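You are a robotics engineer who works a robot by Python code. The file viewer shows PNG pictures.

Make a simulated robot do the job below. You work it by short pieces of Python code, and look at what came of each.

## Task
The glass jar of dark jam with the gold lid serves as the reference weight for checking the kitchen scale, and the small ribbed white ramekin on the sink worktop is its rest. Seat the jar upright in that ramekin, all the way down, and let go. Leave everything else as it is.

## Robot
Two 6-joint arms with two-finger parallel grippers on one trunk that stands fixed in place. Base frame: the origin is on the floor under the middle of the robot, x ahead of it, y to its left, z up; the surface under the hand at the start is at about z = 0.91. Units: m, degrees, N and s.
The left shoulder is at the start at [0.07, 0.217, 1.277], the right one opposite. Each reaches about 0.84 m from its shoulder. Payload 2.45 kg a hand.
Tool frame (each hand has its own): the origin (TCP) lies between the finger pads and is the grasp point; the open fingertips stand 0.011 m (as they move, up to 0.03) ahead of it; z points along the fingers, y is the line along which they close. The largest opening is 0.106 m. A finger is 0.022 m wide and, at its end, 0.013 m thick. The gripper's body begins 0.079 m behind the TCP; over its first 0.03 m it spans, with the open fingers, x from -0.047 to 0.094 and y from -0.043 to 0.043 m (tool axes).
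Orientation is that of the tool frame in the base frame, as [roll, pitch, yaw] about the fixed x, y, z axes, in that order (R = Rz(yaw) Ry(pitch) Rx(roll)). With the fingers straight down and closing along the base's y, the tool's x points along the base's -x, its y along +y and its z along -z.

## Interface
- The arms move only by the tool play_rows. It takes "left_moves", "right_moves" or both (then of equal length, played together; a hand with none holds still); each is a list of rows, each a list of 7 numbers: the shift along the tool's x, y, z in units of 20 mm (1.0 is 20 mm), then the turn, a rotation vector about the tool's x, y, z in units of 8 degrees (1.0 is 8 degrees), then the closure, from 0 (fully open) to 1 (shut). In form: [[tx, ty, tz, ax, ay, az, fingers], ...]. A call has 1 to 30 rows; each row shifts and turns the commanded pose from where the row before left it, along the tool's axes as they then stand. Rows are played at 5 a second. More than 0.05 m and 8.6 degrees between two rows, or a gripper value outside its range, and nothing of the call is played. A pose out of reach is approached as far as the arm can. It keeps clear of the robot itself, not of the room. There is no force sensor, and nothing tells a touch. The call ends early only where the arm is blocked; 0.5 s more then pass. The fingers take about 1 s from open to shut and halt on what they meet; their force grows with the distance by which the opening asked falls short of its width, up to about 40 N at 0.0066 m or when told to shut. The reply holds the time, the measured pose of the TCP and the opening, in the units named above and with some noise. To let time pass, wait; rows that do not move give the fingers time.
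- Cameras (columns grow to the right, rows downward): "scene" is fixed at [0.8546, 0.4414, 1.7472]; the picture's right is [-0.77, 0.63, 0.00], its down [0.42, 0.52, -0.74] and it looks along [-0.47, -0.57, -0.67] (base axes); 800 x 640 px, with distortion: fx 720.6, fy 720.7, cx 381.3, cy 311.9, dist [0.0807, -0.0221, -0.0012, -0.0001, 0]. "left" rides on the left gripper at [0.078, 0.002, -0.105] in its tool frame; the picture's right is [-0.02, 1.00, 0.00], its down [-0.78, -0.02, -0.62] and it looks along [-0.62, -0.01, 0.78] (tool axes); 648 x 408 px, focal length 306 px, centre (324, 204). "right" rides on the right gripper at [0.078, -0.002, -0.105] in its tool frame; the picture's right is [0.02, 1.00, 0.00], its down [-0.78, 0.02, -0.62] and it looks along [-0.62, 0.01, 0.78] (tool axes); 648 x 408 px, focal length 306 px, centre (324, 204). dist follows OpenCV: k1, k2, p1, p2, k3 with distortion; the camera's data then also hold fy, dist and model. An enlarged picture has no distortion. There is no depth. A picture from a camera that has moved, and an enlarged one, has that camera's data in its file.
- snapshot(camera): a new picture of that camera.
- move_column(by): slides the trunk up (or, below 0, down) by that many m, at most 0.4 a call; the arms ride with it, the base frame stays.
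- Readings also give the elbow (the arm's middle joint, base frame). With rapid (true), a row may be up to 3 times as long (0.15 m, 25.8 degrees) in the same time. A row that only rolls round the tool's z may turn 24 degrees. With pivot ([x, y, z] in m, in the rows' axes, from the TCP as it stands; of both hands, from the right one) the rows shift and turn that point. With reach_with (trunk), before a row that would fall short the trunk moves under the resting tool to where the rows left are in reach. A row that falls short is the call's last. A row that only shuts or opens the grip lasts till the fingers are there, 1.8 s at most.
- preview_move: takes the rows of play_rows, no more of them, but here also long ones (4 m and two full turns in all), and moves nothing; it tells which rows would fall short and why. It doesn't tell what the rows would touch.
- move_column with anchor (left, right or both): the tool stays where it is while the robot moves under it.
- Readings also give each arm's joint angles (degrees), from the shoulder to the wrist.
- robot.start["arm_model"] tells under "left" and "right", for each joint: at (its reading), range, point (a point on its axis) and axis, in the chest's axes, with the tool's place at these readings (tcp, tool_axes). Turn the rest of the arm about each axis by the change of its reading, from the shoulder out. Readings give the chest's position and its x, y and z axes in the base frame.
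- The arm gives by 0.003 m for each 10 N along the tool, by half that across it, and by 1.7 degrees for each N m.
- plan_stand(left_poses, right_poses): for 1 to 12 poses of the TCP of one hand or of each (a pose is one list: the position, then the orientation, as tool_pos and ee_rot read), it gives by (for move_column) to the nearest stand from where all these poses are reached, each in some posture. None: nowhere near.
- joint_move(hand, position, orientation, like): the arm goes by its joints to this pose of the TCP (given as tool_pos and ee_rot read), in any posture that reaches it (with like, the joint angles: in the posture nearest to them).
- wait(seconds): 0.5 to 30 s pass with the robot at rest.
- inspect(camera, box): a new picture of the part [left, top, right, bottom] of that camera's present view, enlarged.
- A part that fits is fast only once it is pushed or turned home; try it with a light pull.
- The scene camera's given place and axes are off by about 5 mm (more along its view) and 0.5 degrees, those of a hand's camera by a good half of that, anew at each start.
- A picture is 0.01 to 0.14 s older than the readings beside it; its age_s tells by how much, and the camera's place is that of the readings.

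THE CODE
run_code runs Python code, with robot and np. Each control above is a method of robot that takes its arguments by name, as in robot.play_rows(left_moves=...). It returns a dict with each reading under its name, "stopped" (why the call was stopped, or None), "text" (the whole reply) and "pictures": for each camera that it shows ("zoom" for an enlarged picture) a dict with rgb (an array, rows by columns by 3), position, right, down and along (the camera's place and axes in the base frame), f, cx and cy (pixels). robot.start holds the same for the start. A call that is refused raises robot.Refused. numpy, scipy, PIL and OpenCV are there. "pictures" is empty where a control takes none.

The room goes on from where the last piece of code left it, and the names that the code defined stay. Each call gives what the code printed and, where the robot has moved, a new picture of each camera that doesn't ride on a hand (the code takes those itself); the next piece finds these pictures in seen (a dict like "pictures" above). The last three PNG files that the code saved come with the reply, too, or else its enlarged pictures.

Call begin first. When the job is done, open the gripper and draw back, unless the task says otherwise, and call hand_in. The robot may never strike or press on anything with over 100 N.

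Request:
begin()

```text
The code runs in /workdir/runs/start0.
time: 0.0
left_tool_pos: [0.402, 0.3377, 1.1927]
left_ee_rot: [-180.0, 0.1, 180.0]
left_opening: 0.1061
left_joint angles: [0.5, 137.4, 0.0, 116.9, 134.2, -70.9, 18.9]
left_elbow: [0.1004, 0.4166, 1.4966]
right_tool_pos: [0.394, -0.4521, 1.1945]
right_ee_rot: [180.0, -0.1, -179.9]
right_opening: 0.1061
right_joint angles: [17.1, 98.5, 0.0, 105.8, 102.9, -104.1, 16.1]
right_elbow: [0.0853, -0.5106, 1.3292]
trunk travel left (down, up): [-0.75, 0.19]
chest position: [0.0025, 0.0007, 1.2769]
chest axes: [[1.0, 0.0004, -0.002], [-0.0004, 1.0, 0.0005], [0.002, -0.0005, 1.0]]
at 0 s; pictures: scene
```

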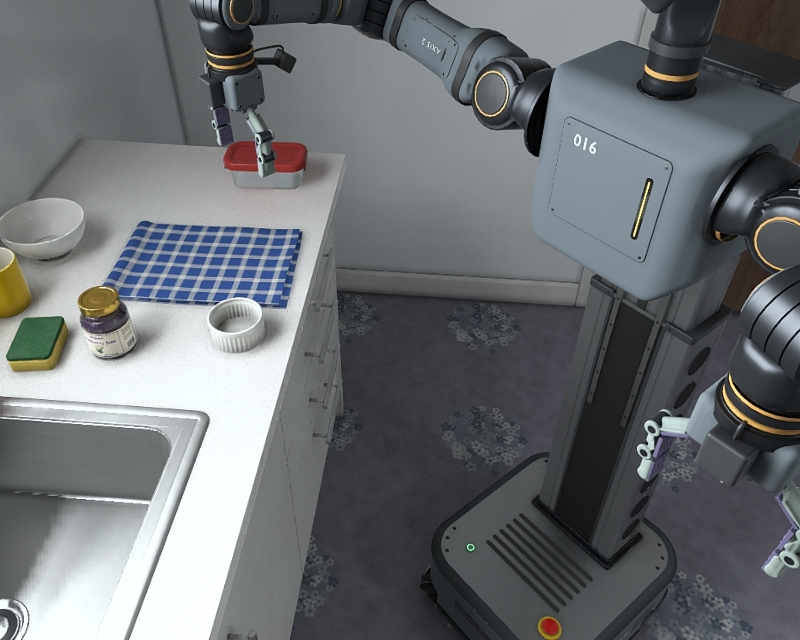

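```python
import numpy as np, cv2
from PIL import Image
print(robot.start.keys())
print(robot.start['arm_model'])
for k,v in robot.start['pictures'].items():
    print(k,{a:b for a,b in v.items() if a!='rgb'})
z=robot.inspect(camera='scene',box=[50,250,300,400])
print(z['text'])
Image.fromarray(z['pictures']['zoom']['rgb']).save('z.png')
for c in ['left','right']:
    r=robot.snapshot(camera=c)
    Image.fromarray(r['pictures'][c]['rgb']).save(c+'.png')
    print({a:b for a,b in r['pictures'][c].items() if a!='rgb'})
```

```text
dict_keys(['stopped', 'text', 'time', 'left_tool_pos', 'left_ee_rot', 'left_opening', 'left_joint angles', 'left_elbow', 'right_tool_pos', 'right_ee_rot', 'right_opening', 'right_joint angles', 'right_elbow', 'trunk travel left (down, up)', 'chest position', 'chest axes', 'pictures', 'arm_model'])
{'left': {'at': [0.46, 137.38, 0.0, 116.92, 134.24, -70.91, 18.92], 'range': [[-66.0, 170.0], [-23.0, 147.0], [0.0, 0.0], [2.0, 144.0], [-164.0, 164.0], [-115.0, 55.0], [-172.0, 172.0]], 'point': [[0.0675, 0.1483, 0.0005], [0.0675, 0.2173, 0.0005], [0.0668, 0.2778, 0.0661], [0.0948, 0.4189, 0.2196], [0.2004, 0.4052, 0.2057], [0.3966, 0.3379, 0.1347], [0.3967, 0.3379, 0.0797]], 'axis': [[0.0, -1.0, 0.0005], [0.9999, 0.0, 0.0101], [0.0, 0.0, 0.0], [0.0068, 0.7355, -0.6775], [-0.895, 0.3067, 0.3239], [-0.3244, -0.9459, -0.0005], [-0.0033, 0.0006, 1.0]], 'slides': [False, False, False, False, False, False, False], 'tcp': [0.3973, 0.3378, -0.0823], 'tool_axes': [[-1.0, 0.0001, -0.0033], [0.0001, 1.0, -0.0006], [0.0033, -0.0006, -1.0]]}, 'right': {'at': [17.07, 98.54, 0.0, 105.81, 102.86, -104.06, 16.07], 'range': [[-66.0, 170.0], [-23.0, 147.0], [0.0, 0.0], [2.0, 144.0], [-164.0, 164.0], [-115.0, 55.0], [-172.0, 172.0]], 'point': [[0.0675, -0.147, 0.0006],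 [0.0675, -0.2161, 0.0007], [0.0635, -0.3043, 0.0134], [0.0826, -0.5103, 0.0518], [0.1852, -0.5107, 0.0836], [0.3893, -0.4516, 0.1374], [0.3895, -0.4516, 0.0824]], 'axis': [[0.0, -1.0, 0.0005], [-0.9553, -0.0001, -0.2955], [0.0, 0.0, 0.0], [-0.2922, 0.149, 0.9447], [0.9312, 0.2695, 0.2455], [0.2776, -0.9607, 0.0018], [0.003, -0.001, -1.0]], 'slides': [False, False, False, False, False, False, False], 'tcp': [0.39, -0.4518, -0.0796], 'tool_axes': [[-1.0, -0.0008, -0.003], [-0.0008, 1.0, -0.001], [0.003, -0.001, -1.0]]}}
scene {'position': array([0.8546, 0.4414, 1.7472]), 'right': array([-0.7742,  0.633 ,  0.    ]), 'down': array([ 0.4239,  0.5185, -0.7426]), 'along': array([-0.47  , -0.5749, -0.6698]), 'f': 720.6, 'cx': 381.3, 'cy': 311.9, 'fy': 720.7, 'dist': array([ 0.0807, -0.0221, -0.0012, -0.0001,  0.    ]), 'model': 'radial', 'age_s': 0.105}
right {'position': array([ 0.3167, -0.4532,  1.3005]), 'right': array([-2.270e-02,  9.997e-01, -7.000e-04]), 'down': array([0.783 , 0.0182, 0.6218]), 'along': array([ 0.6216,  0.0136, -0.7832]), 'f': 305.9, 'cx': 324.0, 'cy': 204.0, 'age_s': 0.09}
left {'position': array([0.3248, 0.337 , 1.2997]), 'right': array([0.021 , 0.9998, 0.0014]), 'down': array([ 0.7828, -0.0173,  0.622 ]), 'along': array([ 0.6219, -0.0119, -0.783 ]), 'f': 305.9, 'cx': 324.0, 'cy': 204.0, 'age_s': 0.087}
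3.26 times; it has an f, cx and cy of its own
{'position': array([0.3248, 0.337 , 1.2997]), 'right': array([0.021 , 0.9998, 0.0014]), 'down': array([ 0.7828, -0.0173,  0.622 ]), 'along': array([ 0.6219, -0.0119, -0.783 ]), 'f': 305.9, 'cx': 324.0, 'cy': 204.0, 'age_s': 0.087}
{'position': array([ 0.3167, -0.4532,  1.3005]), 'right': array([-2.270e-02,  9.997e-01, -7.000e-04]), 'down': array([0.783 , 0.0182, 0.6218]), 'along': array([ 0.6216,  0.0136, -0.7832]), 'f': 305.9, 'cx': 324.0, 'cy': 204.0, 'age_s': 0.09}
at 0 s; pictures: z.png, left.png, right.png
```

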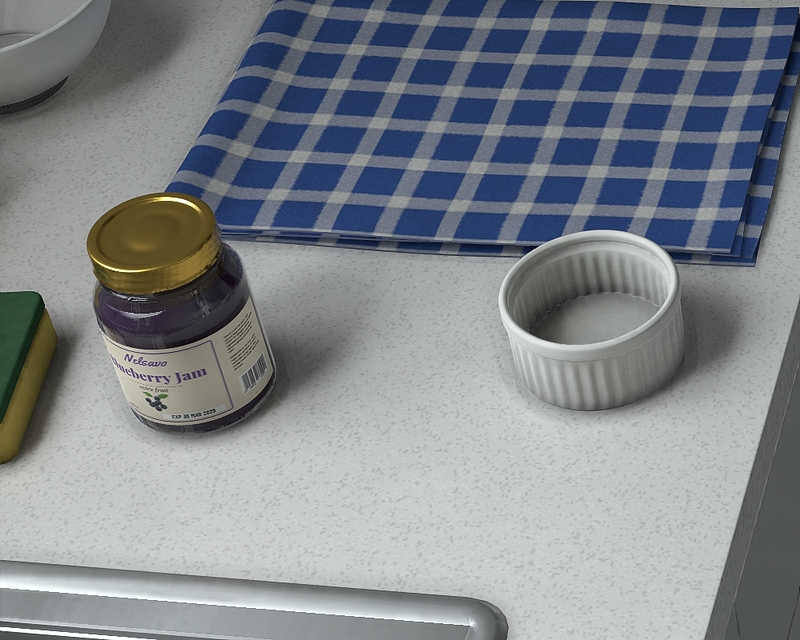

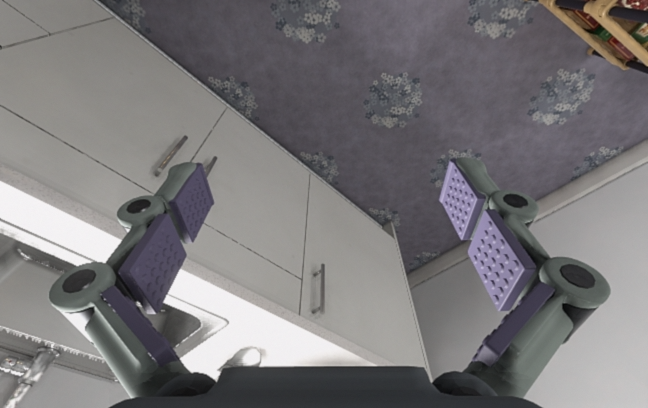

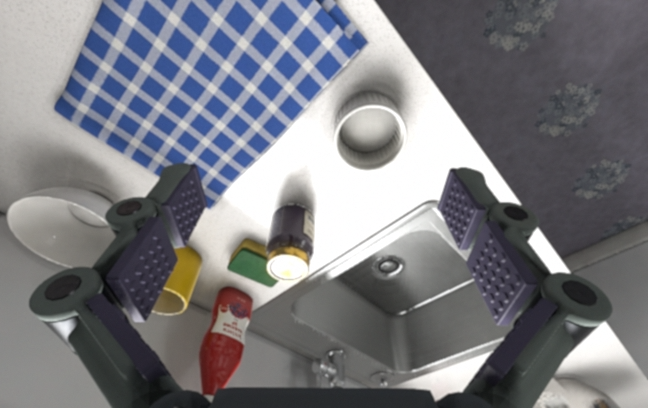

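```python
from scipy.spatial.transform import Rotation as Rot
def ray(p,u,v):
    fy=p.get('fy',p['f'])
    if p.get('dist') is not None:
        K=np.array([[p['f'],0,p['cx']],[0,fy,p['cy']],[0,0,1]])
        x,y=cv2.undistortPoints(np.array([[[u,v]]],float),K,np.array(p['dist']))[0,0]
    else:
        x=(u-p['cx'])/p['f'];y=(v-p['cy'])/fy
    d=np.array(p['along'])+x*np.array(p['right'])+y*np.array(p['down'])
    return np.array(p['position']),d/np.linalg.norm(d)
def onz(p,u,v,z):
    o,d=ray(p,u,v);return o+d*(z-o[2])/d[2]
def tri(*rays):
    A=np.zeros((3,3));b=np.zeros(3)
    for o,d in rays:
        M=np.eye(3)-np.outer(d,d);A+=M;b+=M@o
    x=np.linalg.solve(A,b)
    return x,[np.linalg.norm(np.cross(x-o,d)) for o,d in rays]
def proj(p,X):
    X=np.atleast_2d(X)-np.array(p['position'])
    c=np.stack([X@np.array(p['right']),X@np.array(p['down']),X@np.array(p['along'])],1)
    fy=p.get('fy',p['f'])
    if p.get('dist') is not None:
        K=np.array([[p['f'],0,p['cx']],[0,fy,p['cy']],[0,0,1]])
        return cv2.projectPoints(c,np.zeros(3),np.zeros(3),K,np.array(p['dist']))[0][:,0]
    return np.stack([p['cx']+p['f']*c[:,0]/c[:,2],p['cy']+fy*c[:,1]/c[:,2]],1)
Z0=z['pictures']['zoom']; R0=r['pictures']['right']
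print('lid',tri(ray(Z0,152,233),ray(R0,288,267)))
print('ram',tri(ray(Z0,590,290),ray(R0,370,136)))
zz=robot.inspect(camera='right',box=[240,70,440,300])
Z1=zz['pictures']['zoom']
print({a:b for a,b in Z1.items() if a!='rgb'},Z1['rgb'].shape)
Image.fromarray(Z1['rgb']).save('z.png')
```

```text
lid (array([ 0.65689219, -0.49438894,  1.01259818]), [np.float64(0.004090331338453526), np.float64(0.0040903313384536245)])
ram (array([ 0.48573756, -0.39103396,  0.94697035]), [np.float64(0.0015151788366667607), np.float64(0.0015151788366669912)])
{'position': array([ 0.3167, -0.4532,  1.3005]), 'right': array([-2.270e-02,  9.997e-01, -7.000e-04]), 'down': array([0.783 , 0.0182, 0.6218]), 'along': array([ 0.6216,  0.0136, -0.7832]), 'f': 542.6, 'cx': 295.6, 'cy': 237.7, 'age_s': 0.09} (408, 648, 3)
at 0 s; pictures: z.png
```

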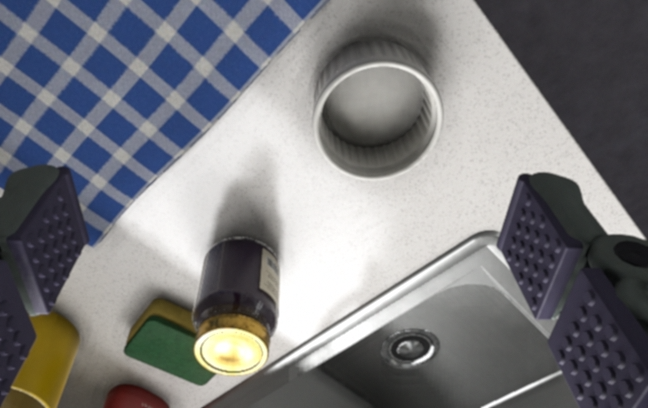

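```python
last=robot.start
def pose(rd,h='right'):
    return np.array(rd[h+'_tool_pos']),Rot.from_euler('xyz',rd[h+'_ee_rot'],degrees=True)
def mkrows(p0,R0_,p1,R1,g,step=0.02,astep=6,n=None):
    dp=np.array(p1)-p0; rv=(R0_.inv()*R1).as_rotvec()
    if n is None: n=max(1,int(np.ceil(max(np.linalg.norm(dp)/step,np.degrees(np.linalg.norm(rv))/astep))))
    rows=[];Rc=R0_
    for i in range(n):
        t=Rc.inv().apply(dp/n)/0.02
        rows.append([*map(float,t),*map(float,np.degrees(rv/n)/8),g])
        Rc=Rc*Rot.from_rotvec(rv/n)
    return rows
def show(rd):
    print('t',rd['time'],rd['right_tool_pos'],rd['right_ee_rot'],rd['right_opening'],rd['right_joint angles'],'stopped',rd['stopped'])
G=0.0
def goto(p1,R1,g=None,step=0.02,astep=6):
    global last,G
    if g is not None: G=g
    p0,Ra=pose(last)
    rows=mkrows(p0,Ra,p1,R1,G,step,astep)
    for i in range(0,len(rows),30):
        last=robot.play_rows(right_moves=rows[i:i+30])
        if last['stopped']: print(last['text']);break
    show(last);return last
def down(yaw=180,tilt=0):
    # tilt>0 : fingers lean toward -x_tool (away from the camera side)
    return Rot.from_euler('xyz',[180,0,yaw],degrees=True)*Rot.from_euler('y',-tilt,degrees=True)
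def snap(name=None,c='right'):
    p=robot.snapshot(camera=c)['pictures'][c]
    if name: Image.fromarray(p['rgb']).save(name)
    return p
def zoom(box,name=None,c='right'):
    p=robot.inspect(camera=c,box=[int(b) for b in box])['pictures']['zoom']
    if name: Image.fromarray(p['rgb']).save(name)
    return p
def zoomat(X,half,name=None,c='right',P=None):
    if P is None: P=snap(None,c)
    u,v=proj(P,X)[0]; H,W=P['rgb'].shape[:2]
    hw=half*W/H
    l=np.clip(u-hw,0,W-2*hw);t=np.clip(v-half,0,H-2*half)
    return zoom([l,t,l+2*hw,t+2*half],name,c)
p0,Ra=pose(last)
rows=mkrows(p0,Ra,[0.46,-0.40,1.09],down(),0)
print(robot.preview_move(right_moves=rows)['text'])
print(robot.plan_stand(right_poses=[[0.657,-0.494,0.99,180,0,180],[0.657,-0.494,1.1,180,0,180],[0.486,-0.391,0.99,180,0,180],[0.486,-0.391,1.1,180,0,180]])['text'])
goto([0.46,-0.40,1.09],down())
A=snap('a.png')
JAR=np.array([0.657,-0.494,0.96]);RAM=np.array([0.486,-0.391,0.94])
Ar=zoomat(RAM,75,'ar.png',P=A)
Aj=zoomat(JAR,75,'aj.png',P=A)
```

```text
every row is in reach
by: None
t 2.7 [0.4606, -0.4014, 1.0924] [180.0, -0.1, -179.9] 0.1061 [-20.9, 132.6, 0.0, 103.6, 127.6, -60.2, 11.4] stopped None
at 3 s; pictures: scene, a.png, ar.png, aj.png
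```

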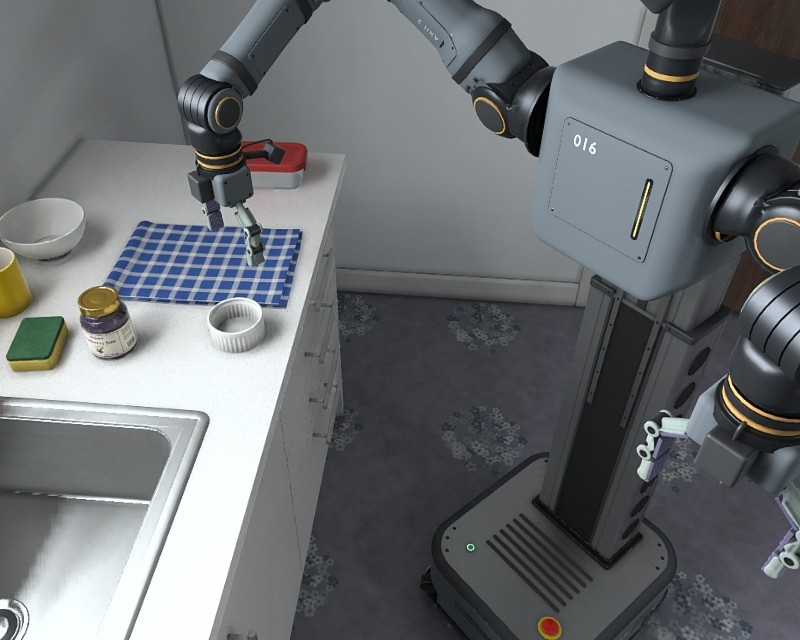

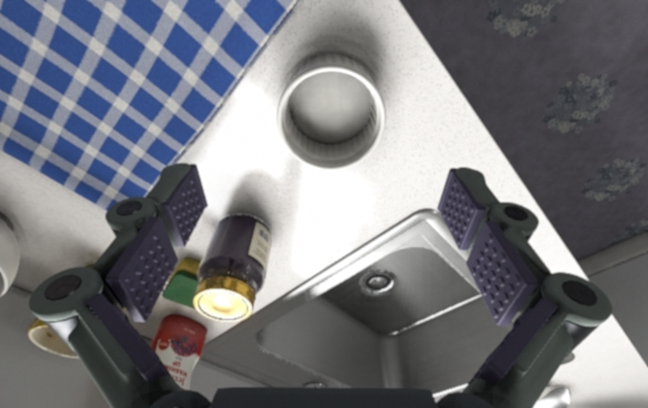

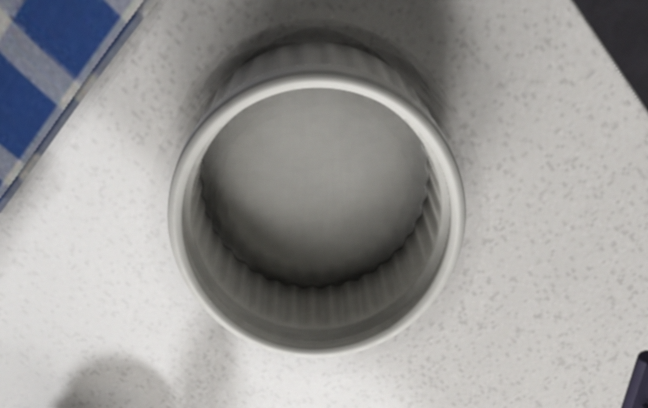

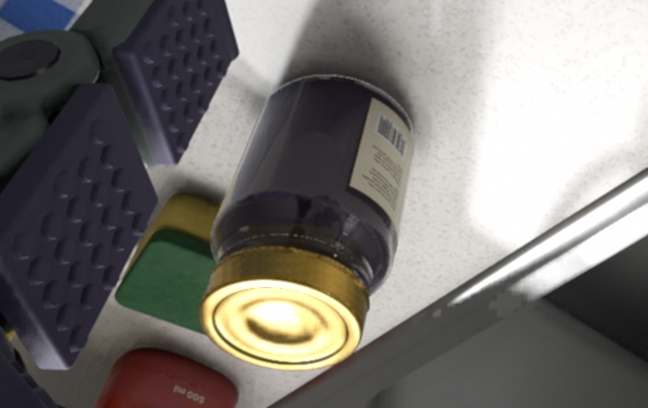

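```python
def eul(R): return [float(x) for x in R.as_euler('xyz',degrees=True)]
for tilt in [10,15,20,25,30,40]:
    R=down(180-25,tilt)
    ps=[[0.657,-0.494,0.98],[0.657,-0.494,1.08],[0.486,-0.391,0.98],[0.486,-0.391,1.08]]
    print(tilt,R.apply([0,0,1]).round(2),robot.plan_stand(right_poses=[p+eul(R) for p in ps])['text'])
Sr=zoom([195,290,280,358],'sr.png','scene')
Sj=zoom([55,280,160,364],'sj.png','scene')
```

```text
10 [ 0.16 -0.07 -0.98] by: None
15 [ 0.23 -0.11 -0.97] by: None
20 [ 0.31 -0.14 -0.94] by: 0.0
25 [ 0.38 -0.18 -0.91] by: 0.0
30 [ 0.45 -0.21 -0.87] by: 0.0
40 [ 0.58 -0.27 -0.77] by: -0.2
at 3 s; pictures: scene, sr.png, sj.png
```

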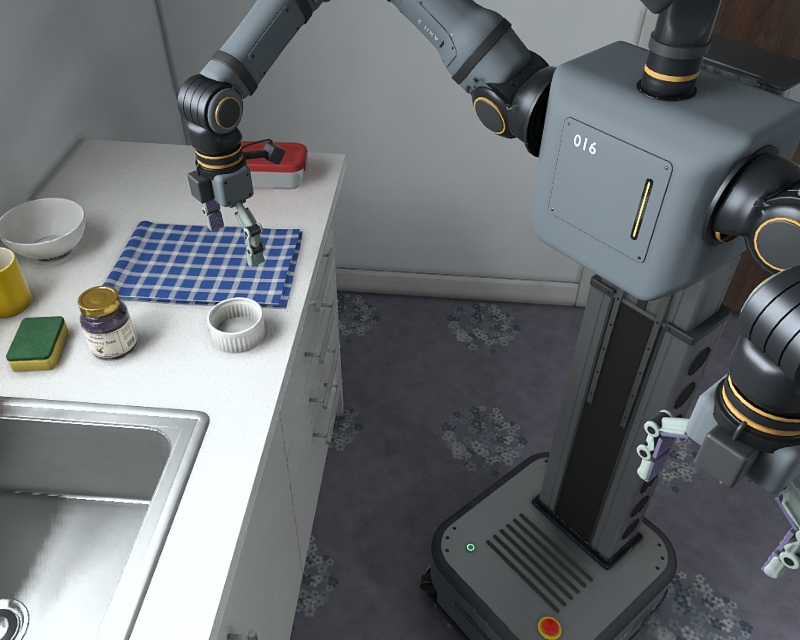

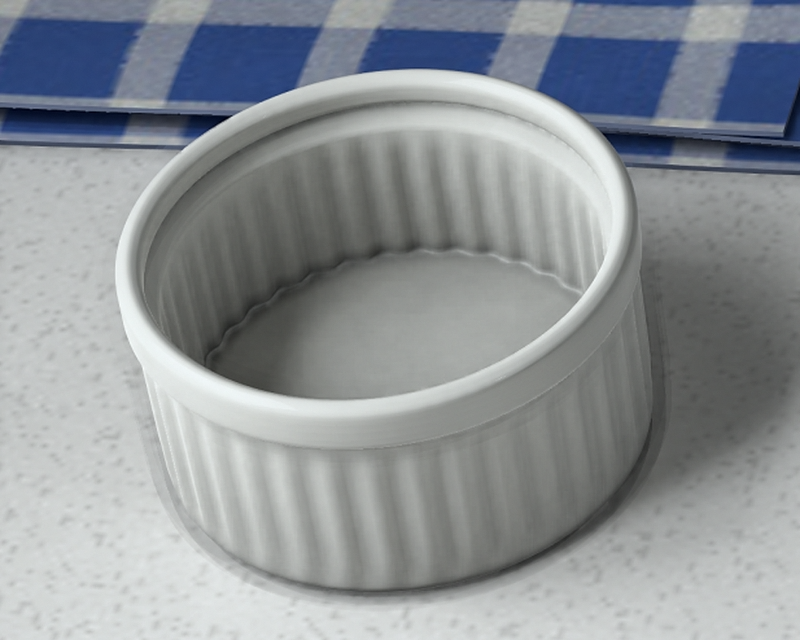

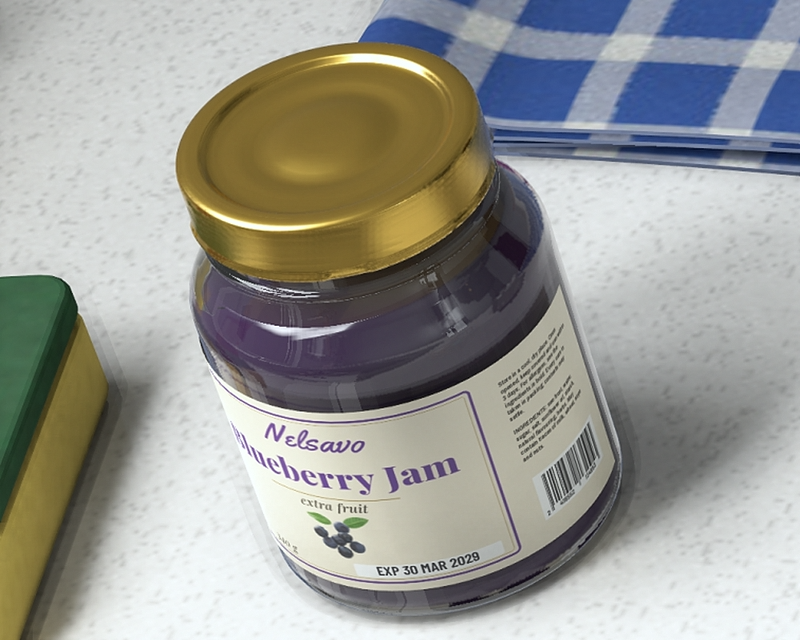

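```python
RG=down(155,25)
goto([0.42,-0.365,1.04+0.02],RG)
B=snap('b.png')
Br=zoomat(RAM,75,'br.png',P=B)
Bj=zoomat(JAR,55,'bj.png',P=B)
```

```text
t 5.0 [0.4389, -0.3784, 1.0728] [-178.5, 14.6, 165.9] 0.1061 [2.6, 87.0, 0.0, 123.9, 77.1, -85.1, 48.5] stopped None
at 5 s; pictures: scene, b.png, br.png, bj.png
```

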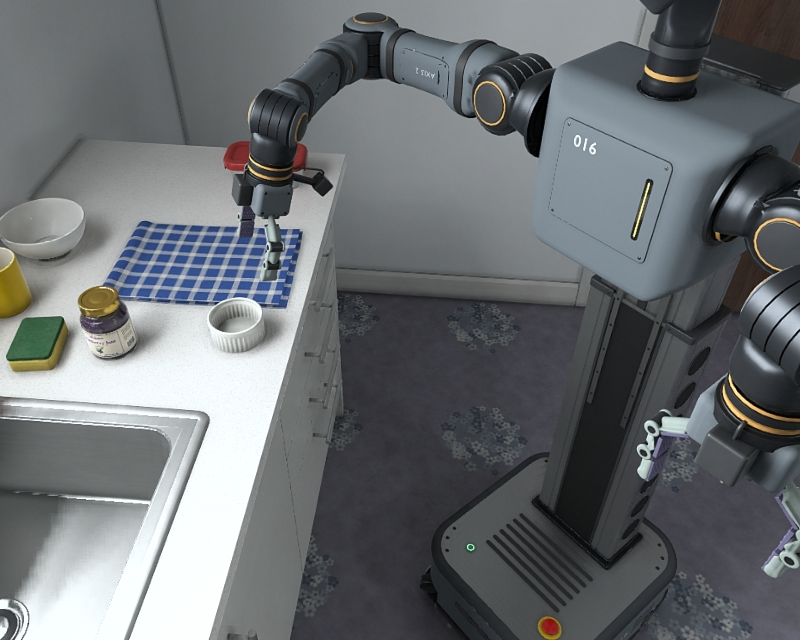

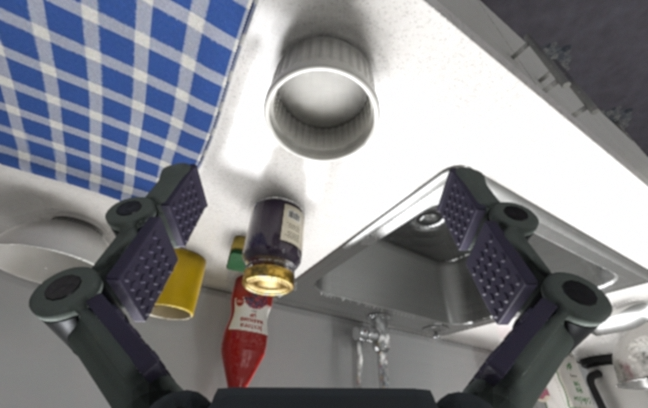

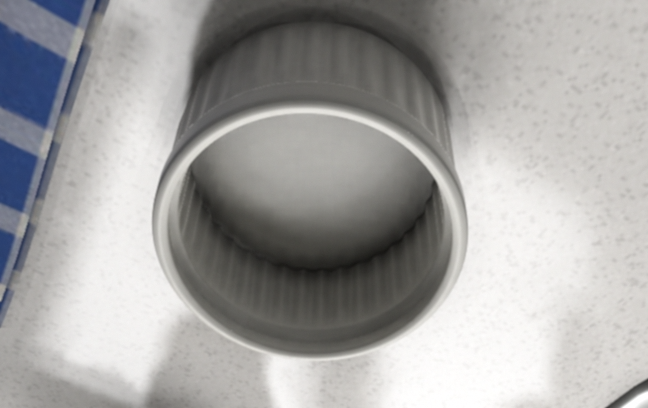

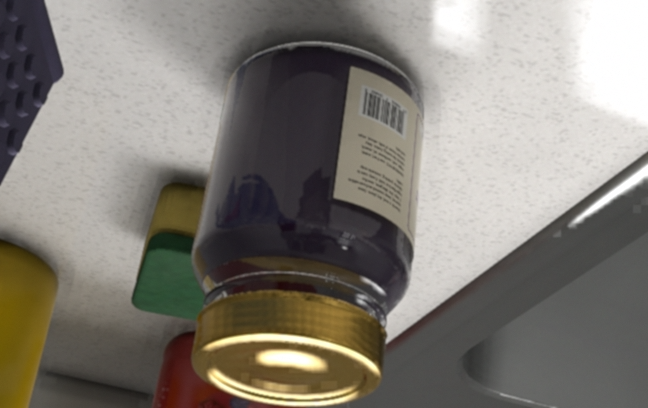

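```python
print(last['text'])
p0,Ra=pose(last)
def prev(ways,g=0):
    p,R=pose(last);rows=[]
    for q,Rq in ways:
        rows+=mkrows(p,R,q,Rq,g,step=0.04,astep=8);p=np.array(q);R=Rq
    print(len(rows),robot.preview_move(right_moves=rows)['text'])
for tilt in [20,22,25]:
  R=down(155,tilt)
  print(tilt)
  prev([([0.52,-0.42,1.08],R),([0.62,-0.48,1.07],R),([0.657,-0.494,0.98],R),([0.657,-0.494,1.06],R),([0.486,-0.391,1.06],R),([0.486,-0.391,0.98],R),([0.486,-0.391,1.08],R)])
```

```text
time: 5.0
left_tool_pos: [0.4023, 0.3377, 1.1926]
left_ee_rot: [-180.0, 0.0, 180.0]
left_opening: 0.1061
left_joint angles: [0.4, 137.6, 0.0, 116.8, 134.5, -70.9, 18.8]
left_elbow: [0.0962, 0.4169, 1.4954]
right_tool_pos: [0.4389, -0.3784, 1.0728]
right_ee_rot: [-178.5, 14.6, 165.9]
right_opening: 0.1061
right_joint angles: [2.6, 87.0, 0.0, 123.9, 77.1, -85.1, 48.5]
right_elbow: [0.0997, -0.5145, 1.2634]
right hand out of reach, approached as far as the arm can: row 4 (row 4: the arm can't take that pose from this posture; short by 0.005 m and 3.0 degrees)
right joints allow a turn about the tool's z of: [120.0, -220.0]
trunk travel left (down, up): [-0.75, 0.19]
chest position: [0.0026, -0.0, 1.2761]
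chest axes: [[1.0, 0.0, -0.002], [0.0, 1.0, 0.0003], [0.002, -0.0003, 1.0]]
20
23 every row is in reach
22
23 every row is in reach
25
23 every row is in reach
at 5 s; pictures: scene
```

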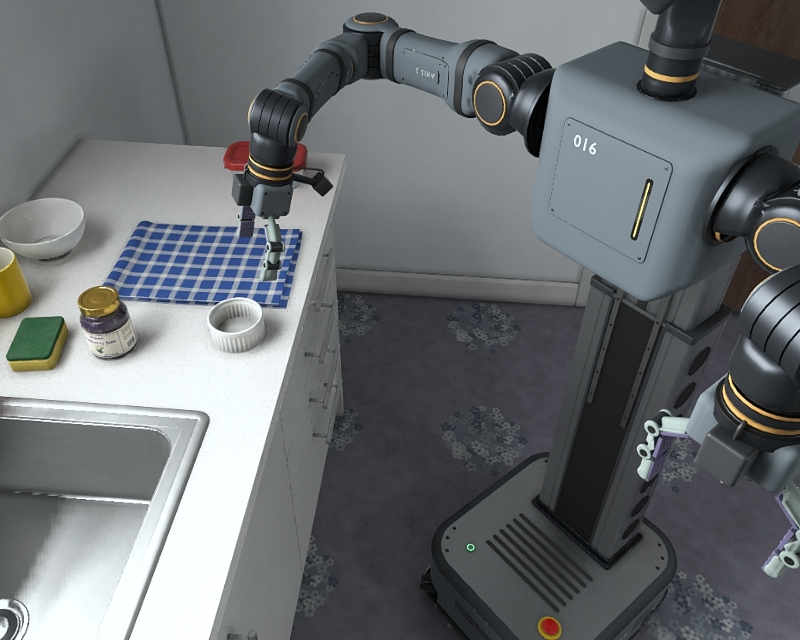

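```python
from scipy.optimize import least_squares
M=robot.start['arm_model']['right']
def fk(q,full=False):
    R=np.eye(3);t=np.zeros(3);pts=[]
    for i in range(7):
        pts.append(R@np.array(M['point'][i])+t)
        if i==2: continue
        a=np.array(M['axis'][i]);a=a/np.linalg.norm(a)
        Ri=Rot.from_rotvec(a*np.radians(q[i]-M['at'][i])).as_matrix();c=np.array(M['point'][i])
        t=t+R@(c-Ri@c);R=R@Ri
    P=R@np.array(M['tcp'])+t;Rt=R@np.array(M['tool_axes']).T
    return (P,Rt,pts) if full else (P,Rt)
CH=np.array([0.0026,0,1.2761])
P,Rt=fk(last['right_joint angles']);print(P+CH,Rot.from_matrix(Rt).as_euler('xyz',degrees=True))
idx=[0,1,3,4,5,6]
def ik(p,R,q0,dz=0):
    def f(x):
        q=np.zeros(7);q[idx]=x;P,Rt=fk(q)
        return np.r_[P+CH+[0,0,dz]-p,0.2*(Rot.from_matrix(Rt)*R.inv()).as_rotvec()]
    s=least_squares(f,np.array(q0)[idx],xtol=1e-10,ftol=1e-12,gtol=1e-14)
    q=np.zeros(7);q[idx]=s.x
    return q,np.linalg.norm(s.fun),np.linalg.svd(s.jac*57.3)[1][-1]
ps=[[0.56,-0.45,1.08],[0.657,-0.494,1.06],[0.657,-0.494,0.98],[0.57,-0.44,1.06],[0.486,-0.391,1.06],[0.486,-0.391,0.98]]
for dz in [0,-0.1,-0.2,0.1]:
  for tilt in [20,25,35]:
    print('dz',dz,'tilt',tilt)
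    q=last['right_joint angles']
    for p in ps:
        q,e,sv=ik(np.array(p),down(155,tilt),q,dz)
        print('   ',p,q.round(0),round(e,4),round(sv,3), (fk(q,True)[2][3]+CH+[0,0,dz]).round(2))
```

```text
[ 0.43607346 -0.37696244  1.07454099] [-178.60131843   14.77174528  165.72259455]
dz 0 tilt 20
    [0.56, -0.45, 1.08] [  34.   41.    0.   93.   33. -109.   23.] 0.0 0.064 [ 0.22 -0.41  1.11]
    [0.657, -0.494, 1.06] [ 56.  29.   0.  56.  15. -95.   7.] 0.0 0.065 [ 0.3  -0.36  1.16]
    [0.657, -0.494, 0.98] [ 49.  28.   0.  52.  16. -85.   7.] 0.0 0.063 [ 0.29 -0.36  1.13]
    [0.57, -0.44, 1.06] [  34.   38.    0.   92.   29. -107.   22.] 0.0 0.069 [ 0.23 -0.4   1.1 ]
    [0.486, -0.391, 1.06] [  16.   53.    0.  116.   47. -107.   43.] 0.0 0.038 [ 0.15 -0.45  1.11]
    [0.486, -0.391, 0.98] [  6.  48.   0. 114.  39. -97.  40.] 0.0 0.046 [ 0.12 -0.44  1.08]
dz 0 tilt 25
    [0.56, -0.45, 1.08] [  30.   44.    0.   98.   34. -104.   26.] 0.0 0.06 [ 0.2  -0.42  1.11]
    [0.657, -0.494, 1.06] [ 50.  31.   0.  64.  17. -92.   9.] 0.0 0.074 [ 0.29 -0.37  1.14]
    [0.657, -0.494, 0.98] [ 44.  30.   0.  60.  18. -82.  10.] 0.0 0.074 [ 0.27 -0.36  1.11]
    [0.57, -0.44, 1.06] [  29.   40.    0.   97.   30. -102.   25.] 0.0 0.066 [ 0.21 -0.41  1.09]
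    [0.486, -0.391, 1.06] [ 11.  58.   0. 120.  47. -99.  47.] 0.0 0.031 [ 0.13 -0.47  1.13]
    [0.486, -0.391, 0.98] [  2.  51.   0. 117.  37. -91.  44.] 0.0 0.041 [ 0.11 -0.45  1.09]
dz 0 tilt 35
    [0.56, -0.45, 1.08] [ 20.  51.   0. 106.  35. -92.  34.] 0.0 0.05 [ 0.16 -0.45  1.11]
    [0.657, -0.494, 1.06] [ 40.  34.   0.  76.  19. -84.  14.] 0.0 0.084 [ 0.25 -0.38  1.11]
    [0.657, -0.494, 0.98] [ 34.  32.   0.  71.  18. -74.  15.] 0.0 0.088 [ 0.24 -0.37  1.08]
    [0.57, -0.44, 1.06] [ 20.  45.   0. 105.  30. -91.  31.] 0.0 0.058 [ 0.17 -0.43  1.09]
    [0.486, -0.391, 1.06] [ -2.  76.   0. 127.  47. -80.  62.] 0.0 0.012 [ 0.1  -0.51  1.2 ]
    [0.486, -0.391, 0.98] [ -7.  57.   0. 123.  30. -79.  53.] 0.0 0.033 [ 0.08 -0.47  1.11]
dz -0.1 tilt 20
    [0.56, -0.45, 1.08] [  50.   38.    0.   90.   28. -122.   18.] 0.0 0.064 [ 0.27 -0.4   1.05]
    [0.657, -0.494, 1.06] [  69.   29.    0.   53.   10. -104.    4.] 0.0 0.06 [ 0.32 -0.36  1.11]
    [0.657, -0.494, 0.98] [ 58.  29.   0.  56.  14. -97.   6.] 0.0 0.064 [ 0.31 -0.36  1.07]
    [0.57, -0.44, 1.06] [  48.   36.    0.   90.   26. -120.   19.] 0.0 0.067 [ 0.27 -0.39  1.04]
    [0.486, -0.391, 1.06] [  35.   48.    0.  114.   48. -124.   40.] 0.0 0.04 [ 0.21 -0.44  1.03]
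    [0.486, -0.391, 0.98] [  19.   53.    0.  117.   48. -110.   43.] 0.0 0.037 [ 0.16 -0.45  1.02]
dz -0.1 tilt 25
    [0.56, -0.45, 1.08] [  46.   41.    0.   95.   31. -117.   21.] 0.0 0.06 [ 0.25 -0.41  1.04]
    [0.657, -0.494, 1.06] [  63.   30.    0.   61.   13. -102.    6.] 0.0 0.069 [ 0.31 -0.37  1.09]
    [0.657, -0.494, 0.98] [ 52.  31.   0.  64.  17. -94.   9.] 0.0 0.073 [ 0.29 -0.37  1.05]
    [0.57, -0.44, 1.06] [  44.   38.    0.   95.   28. -116.   21.] 0.0 0.064 [ 0.25 -0.4   1.03]
    [0.486, -0.391, 1.06] [  31.   53.    0.  119.   50. -118.   43.] 0.0 0.034 [ 0.19 -0.46  1.04]
    [0.486, -0.391, 0.98] [  14.   59.    0.  121.   49. -102.   47.] 0.0 0.03 [ 0.14 -0.47  1.03]
dz -0.1 tilt 35
    [0.56, -0.45, 1.08] [  37.   48.    0.  105.   35. -107.   28.] 0.0 0.051 [ 0.21 -0.44  1.04]
    [0.657, -0.494, 1.06] [ 53.  33.   0.  75.  17. -96.  11.] 0.0 0.079 [ 0.29 -0.38  1.05]
    [0.657, -0.494, 0.98] [ 43.  34.   0.  76.  19. -87.  14.] 0.0 0.082 [ 0.26 -0.38  1.02]
    [0.57, -0.44, 1.06] [  36.   44.    0.  104.   31. -106.   27.] 0.0 0.055 [ 0.22 -0.42  1.02]
    [0.486, -0.391, 1.06] [ 19.  71.   0. 127.  55. -98.  54.] 0.0 0.016 [ 0.13 -0.5   1.09]
    [0.486, -0.391, 0.98] [ -8. 100.   0. 128.  59. -65.  74.] 0.0 0.009 [ 0.11 -0.51  1.22]
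dz -0.2 tilt 20
    [0.56, -0.45, 1.08] [  69.   32.    0.   80.   16. -131.    9.] 0.0 0.069 [ 0.32 -0.37  1.02]
    [0.657, -0.494, 1.06] [  88.   26.    0.   39.    1. -107.    0.] 0.0 0.041 [ 0.34 -0.35  1.1 ]
    [0.657, -0.494, 0.98] [  72.   28.    0.   51.    9. -105.    3.] 0.0 0.057 [ 0.33 -0.36  1.02]
    [0.57, -0.44, 1.06] [  66.   31.    0.   81.   16. -129.   11.] 0.0 0.07 [ 0.32 -0.37  1.  ]
    [0.486, -0.391, 1.06] [  57.   37.    0.  106.   35. -142.   29.] 0.0 0.046 [ 0.28 -0.4   0.97]
    [0.486, -0.391, 0.98] [  39.   46.    0.  113.   46. -128.   38.] 0.0 0.042 [ 0.22 -0.43  0.94]
dz -0.2 tilt 25
    [0.56, -0.45, 1.08] [  66.   34.    0.   86.   19. -128.   12.] 0.0 0.066 [ 0.31 -0.38  1.  ]
    [0.657, -0.494, 1.06] [  80.   27.    0.   51.    5. -107.    2.] 0.0 0.057 [ 0.34 -0.35  1.06]
    [0.657, -0.494, 0.98] [  66.   30.    0.   60.   12. -103.    5.] 0.0 0.068 [ 0.32 -0.36  1.  ]
    [0.57, -0.44, 1.06] [  63.   33.    0.   87.   19. -126.   13.] 0.0 0.068 [ 0.31 -0.38  0.99]
    [0.486, -0.391, 1.06] [  54.   40.    0.  111.   37. -138.   31.] 0.0 0.043 [ 0.27 -0.41  0.97]
    [0.486, -0.391, 0.98] [  35.   51.    0.  117.   48. -122.   41.] 0.0 0.036 [ 0.2  -0.45  0.94]
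dz -0.2 tilt 35
    [0.56, -0.45, 1.08] [  58.   39.    0.   97.   25. -121.   18.] 0.0 0.06 [ 0.28 -0.4   0.98]
    [0.657, -0.494, 1.06] [  70.   30.    0.   67.   11. -104.    5.] 0.0 0.075 [ 0.32 -0.37  1.02]
    [0.657, -0.494, 0.98] [ 56.  33.   0.  74.  16. -98.  10.] 0.0 0.078 [ 0.29 -0.38  0.96]
    [0.57, -0.44, 1.06] [  55.   37.    0.   98.   23. -119.   18.] 0.0 0.062 [ 0.28 -0.4   0.97]
    [0.486, -0.391, 1.06] [  47.   48.    0.  119.   42. -127.   37.] 0.0 0.035 [ 0.24 -0.44  0.96]
    [0.486, -0.391, 0.98] [  25.   66.    0.  126.   54. -105.   51.] 0.0 0.02 [ 0.15 -0.49  0.98]
dz 0.1 tilt 20
    [0.56, -0.45, 1.08] [ 23.  39.   0.  91.  31. -95.  23.] 0.0 0.072 [ 0.19 -0.4   1.18]
    [0.657, -0.494, 1.06] [ 48.  28.   0.  50.  16. -82.   7.] 0.0 0.061 [ 0.29 -0.36  1.22]
    [0.657, -0.494, 0.98] [ 48.  25.   0.  37.  15. -69.   5.] 0.0 0.043 [ 0.29 -0.34  1.22]
    [0.57, -0.44, 1.06] [ 24.  35.   0.  88.  26. -94.  22.] 0.0 0.079 [ 0.2  -0.39  1.16]
    [0.486, -0.391, 1.06] [  4.  46.   0. 113.  36. -95.  39.] 0.0 0.05 [ 0.12 -0.43  1.17]
    [0.486, -0.391, 0.98] [ -0.  37.   0. 105.  26. -86.  33.] 0.0 0.068 [ 0.1  -0.39  1.14]
dz 0.1 tilt 25
    [0.56, -0.45, 1.08] [ 19.  41.   0.  95.  31. -90.  26.] 0.0 0.07 [ 0.17 -0.41  1.17]
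    [0.657, -0.494, 1.06] [ 43.  29.   0.  58.  17. -79.  10.] 0.0 0.073 [ 0.27 -0.36  1.21]
    [0.657, -0.494, 0.98] [ 41.  26.   0.  47.  16. -67.   8.] 0.0 0.061 [ 0.27 -0.35  1.2 ]
    [0.57, -0.44, 1.06] [ 19.  36.   0.  93.  26. -89.  25.] 0.0 0.077 [ 0.18 -0.39  1.16]
    [0.486, -0.391, 1.06] [  0.  48.   0. 116.  34. -89.  43.] 0.0 0.046 [ 0.1  -0.44  1.18]
    [0.486, -0.391, 0.98] [ -4.  37.   0. 108.  23. -81.  36.] 0.0 0.066 [ 0.08 -0.4   1.14]
dz 0.1 tilt 35
    [0.56, -0.45, 1.08] [ 10.  45.   0. 102.  28. -79.  33.] 0.0 0.064 [ 0.14 -0.43  1.17]
    [0.657, -0.494, 1.06] [ 33.  31.   0.  70.  18. -71.  15.] 0.0 0.089 [ 0.23 -0.37  1.18]
    [0.657, -0.494, 0.98] [ 31.  27.   0.  59.  16. -59.  13.] 0.0 0.084 [ 0.23 -0.35  1.17]
    [0.57, -0.44, 1.06] [ 11.  39.   0. 100.  23. -78.  30.] 0.0 0.073 [ 0.14 -0.4   1.16]
    [0.486, -0.391, 1.06] [ -8.  52.   0. 122.  26. -78.  50.] 0.0 0.039 [ 0.07 -0.45  1.19]
    [0.486, -0.391, 0.98] [-11.  38.   0. 113.  15. -70.  41.] 0.0 0.065 [ 0.06 -0.4   1.14]
at 5 s; pictures: none, as the robot has not moved
```

```python
last=robot.move_column(by=0.1);show(last)
prev([([0.52,-0.42,1.12],down(160,15)),([0.52,-0.42,1.08],RG)])
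def goto(p1,R1,g=None,step=0.02,astep=6):
    global last,G
    if g is not None: G=g
    p0,Ra=pose(last)
    rows=mkrows(p0,Ra,p1,R1,G,step,astep)
    for i in range(0,len(rows),30):
        last=robot.play_rows(right_moves=rows[i:i+30])
        ex=[l for l in last['text'].split('\n') if 'reach' in l or 'block' in l or 'short' in l]
        if last['stopped'] or ex: print('!!',last['stopped'],ex);break
    show(last);return last
goto([0.52,-0.42,1.12],down(160,15),step=0.012)
```

```text
t 6.8 [0.4386, -0.3776, 1.171] [-178.5, 14.5, 165.9] 0.1061 [2.5, 86.9, 0.0, 123.9, 76.9, -85.1, 48.4] stopped None
5 every row is in reach
t 9.8 [0.5191, -0.4202, 1.1198] [-179.8, 15.1, 159.7] 0.1061 [20.8, 45.3, 0.0, 102.3, 41.6, -105.7, 27.3] stopped None
at 10 s; pictures: scene
```

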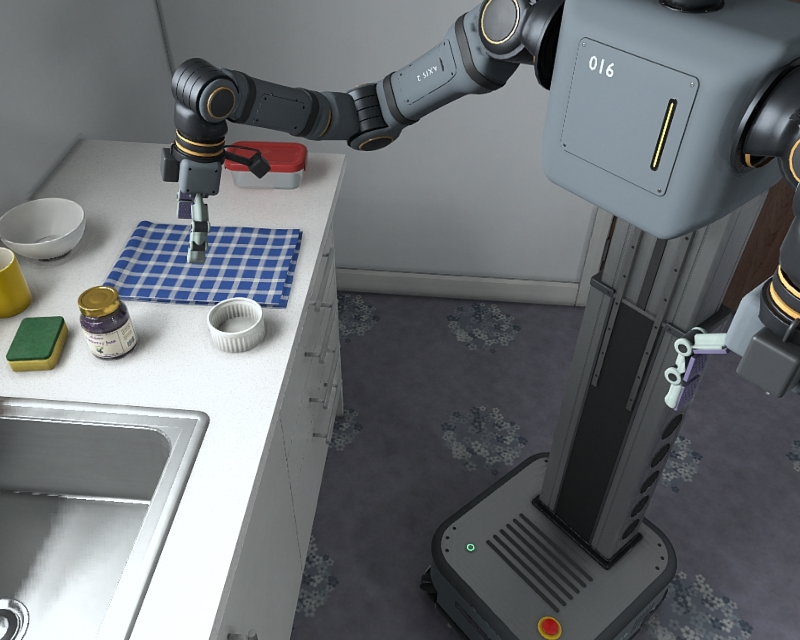

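```python
goto([0.486,-0.391,1.04],RG,step=0.015)
C=snap('c.png')
Cr=zoomat(RAM,90,'cr.png',P=C)
Cj=zoomat(JAR,60,'cj.png',P=C)
```

```text
t 11.7 [0.4867, -0.3887, 1.0421] [179.8, 24.7, 155.0] 0.1061 [-1.2, 46.4, 0.0, 115.3, 32.2, -87.5, 41.8] stopped None
at 12 s; pictures: scene, c.png, cr.png, cj.png
```

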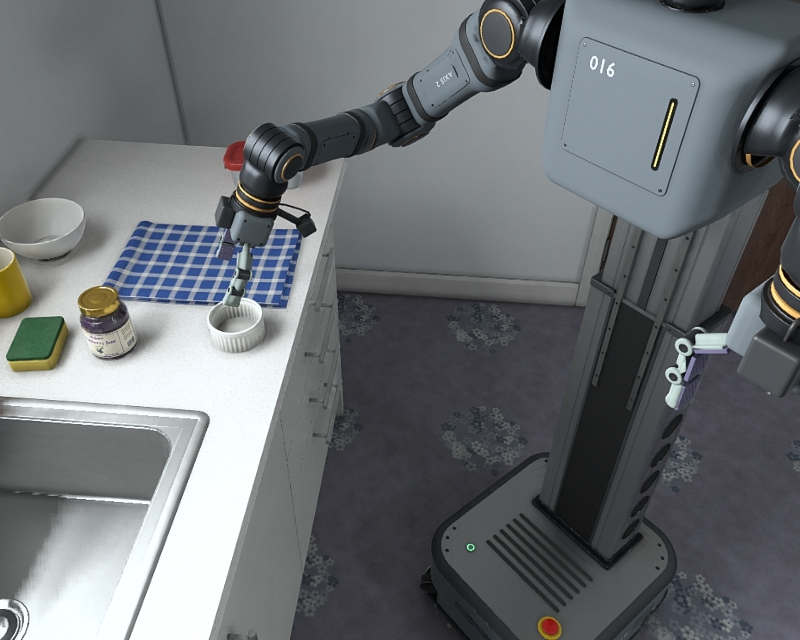

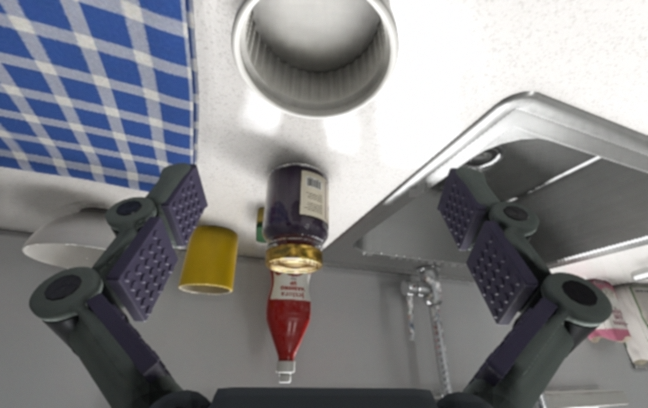

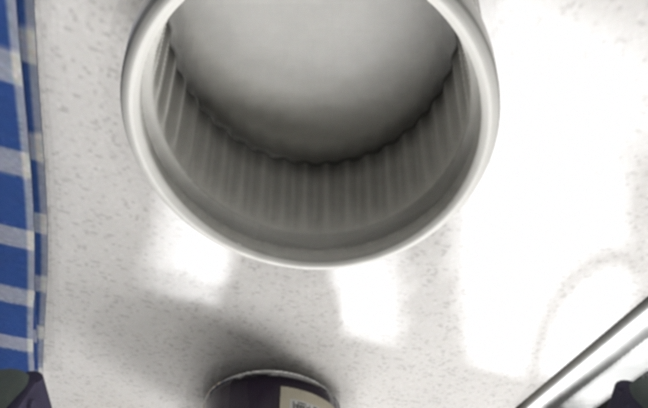

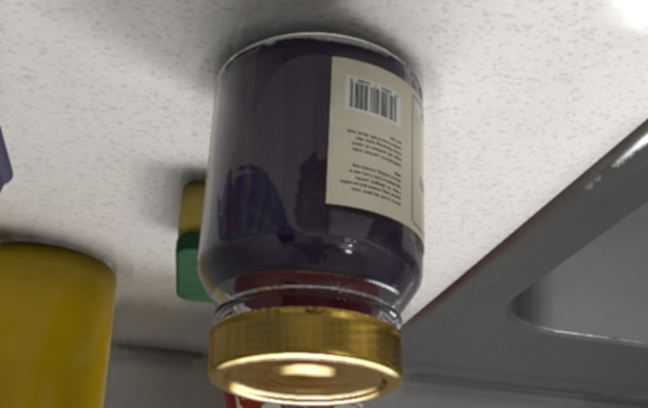

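```python
th=np.linspace(0,2*np.pi,360,endpoint=False)
def circ(x,y,z,r): return np.stack([x+r*np.cos(th),y+r*np.sin(th),z+0*th],1)
def d_circ(p,uv,x,y,z,r):
    # signed min distance between ray and circle (m), + when the ray passes outside
    o,d=ray(p,*uv);Cc=circ(x,y,z,r)
    P=o+d*(z-o[2])/d[2]; s=np.sign(np.hypot(P[0]-x,P[1]-y)-r)
    D=np.linalg.norm(np.cross(Cc-o,d),axis=1);i=D.argmin()
    t2=np.linspace(th[i]-0.02,th[i]+0.02,81);Cc=np.stack([x+r*np.cos(t2),y+r*np.sin(t2),z+0*t2],1)
    return s*np.linalg.norm(np.cross(Cc-o,d),axis=1).min()
def d_axis(p,uv,x,y):
    o,d=ray(p,*uv);n=np.cross(d,[0,0,1]);n/=np.linalg.norm(n)
    return abs(n@(np.array([x,y,0])-o))
obs=[(Ar,[(168,222),(465,218),(318,354)],[(316,89)]),(Br,[(153,225),(468,228),(310,358)],[(310,113)]),(Cr,[(121,95),(499,105),(312,269)],[]),(Z1,[(313,118),(442,120),(378,179)],[(378,68)])]
def res(v,obs):
    x,y,z,R,r=v;o=[]
    for p,out,inn in obs:
        o+=[d_circ(p,uv,x,y,z,R)-r for uv in out]+[d_circ(p,uv,x,y,z,R)+r for uv in inn]
    return np.array(o)*1000
s=least_squares(res,[0.486,-0.391,0.948,0.043,0.002],args=(obs,),diff_step=1e-4,x_scale=0.001);print(s.x.round(4),s.fun.round(1));RIM=s.x
so=[(Sr,[(116,275),(641,235),(415,69)],[(340,400)])]
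s=least_squares(lambda v:res([v[0],v[1],RIM[2],v[2],v[3]],so),[0.486,-0.391,0.043,0.002],diff_step=1e-4,x_scale=0.001);print('scene',s.x.round(4),s.fun.round(1))
# jar silhouettes
jo=[(Aj,[(240,165),(410,175)]),(Bj,[(213,150),(422,160)]),(Cj,[(208,160),(425,160)]),(Z1,[(198,290),(279,290)])]
f=lambda v,jo:np.array([d_axis(p,uv,v[0],v[1])-v[2] for p,l in jo for uv in l])*1000
s=least_squares(f,[0.657,-0.494,0.036],args=(jo,));print('jar',s.x.round(4),s.fun.round(1))
s=least_squares(f,[0.657,-0.494,0.036],args=(jo+[(Sj,[(232,440),(583,340)])],));print('jar+scene',s.x.round(4),s.fun.round(1))
print('lid c',tri(ray(Aj,281,322),ray(Bj,287,368),ray(Cj,305,378),ray(Z1,231,352)))
print('lid c',tri(ray(Aj,281,322),ray(Bj,287,368),ray(Cj,305,378),ray(Sj,328,138)))
```

```text
[ 0.4849 -0.3941  0.9589  0.0419  0.0027] [ 0.  -0.   0.2  0.   0.7 -0.7 -0.4  0.9  0.3 -0.  -0.8 -0.8  0.2  1.2
 -1. ]
scene [ 0.4903 -0.377   0.0424  0.0024] [-0.  0.  0.  0.]
jar [ 0.6517 -0.4956  0.0355] [-0.9  0.1  1.2 -0.5 -0.   0.8 -0.3 -0.4]
jar+scene [ 0.655  -0.4968  0.036 ] [-1.   0.1  1.4 -0.9  0.5  0.2 -1.2  0.2  0.6  0.1]
lid c (array([ 0.65595761, -0.49793366,  1.01845254]), [np.float64(0.00040989135151126244), np.float64(0.001109979321419814), np.float64(0.0004960229737975537), np.float64(0.001637018441702791)])
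lid c (array([ 0.65578597, -0.49677392,  1.01598569]), [np.float64(0.0021973412969560676), np.float64(0.0030894215958716265), np.float64(0.002445445775003923), np.float64(0.007593650318426824)])
at 12 s; pictures: none, as the robot has not moved
```

```python
fw=np.array([np.cos(np.radians(-25)),np.sin(np.radians(-25)),0]);lat=np.array([-fw[1],fw[0],0])
J=np.array([0.655,-0.497,0])
goto(J-0.075*fw+[0,0,1.045],RG,step=0.015)
D=snap('d.png')
Dj=zoomat(J+[0,0,0.97],95,'dj.png',P=D)
S1=zoom([55,200,260,364],'s1.png','scene')
```

```text
t 14.0 [0.5869, -0.4677, 1.0457] [179.8, 24.7, 155.1] 0.1061 [22.5, 36.6, 0.0, 84.6, 26.7, -84.7, 20.5] stopped None
at 14 s; pictures: scene, d.png, dj.png, s1.png
```

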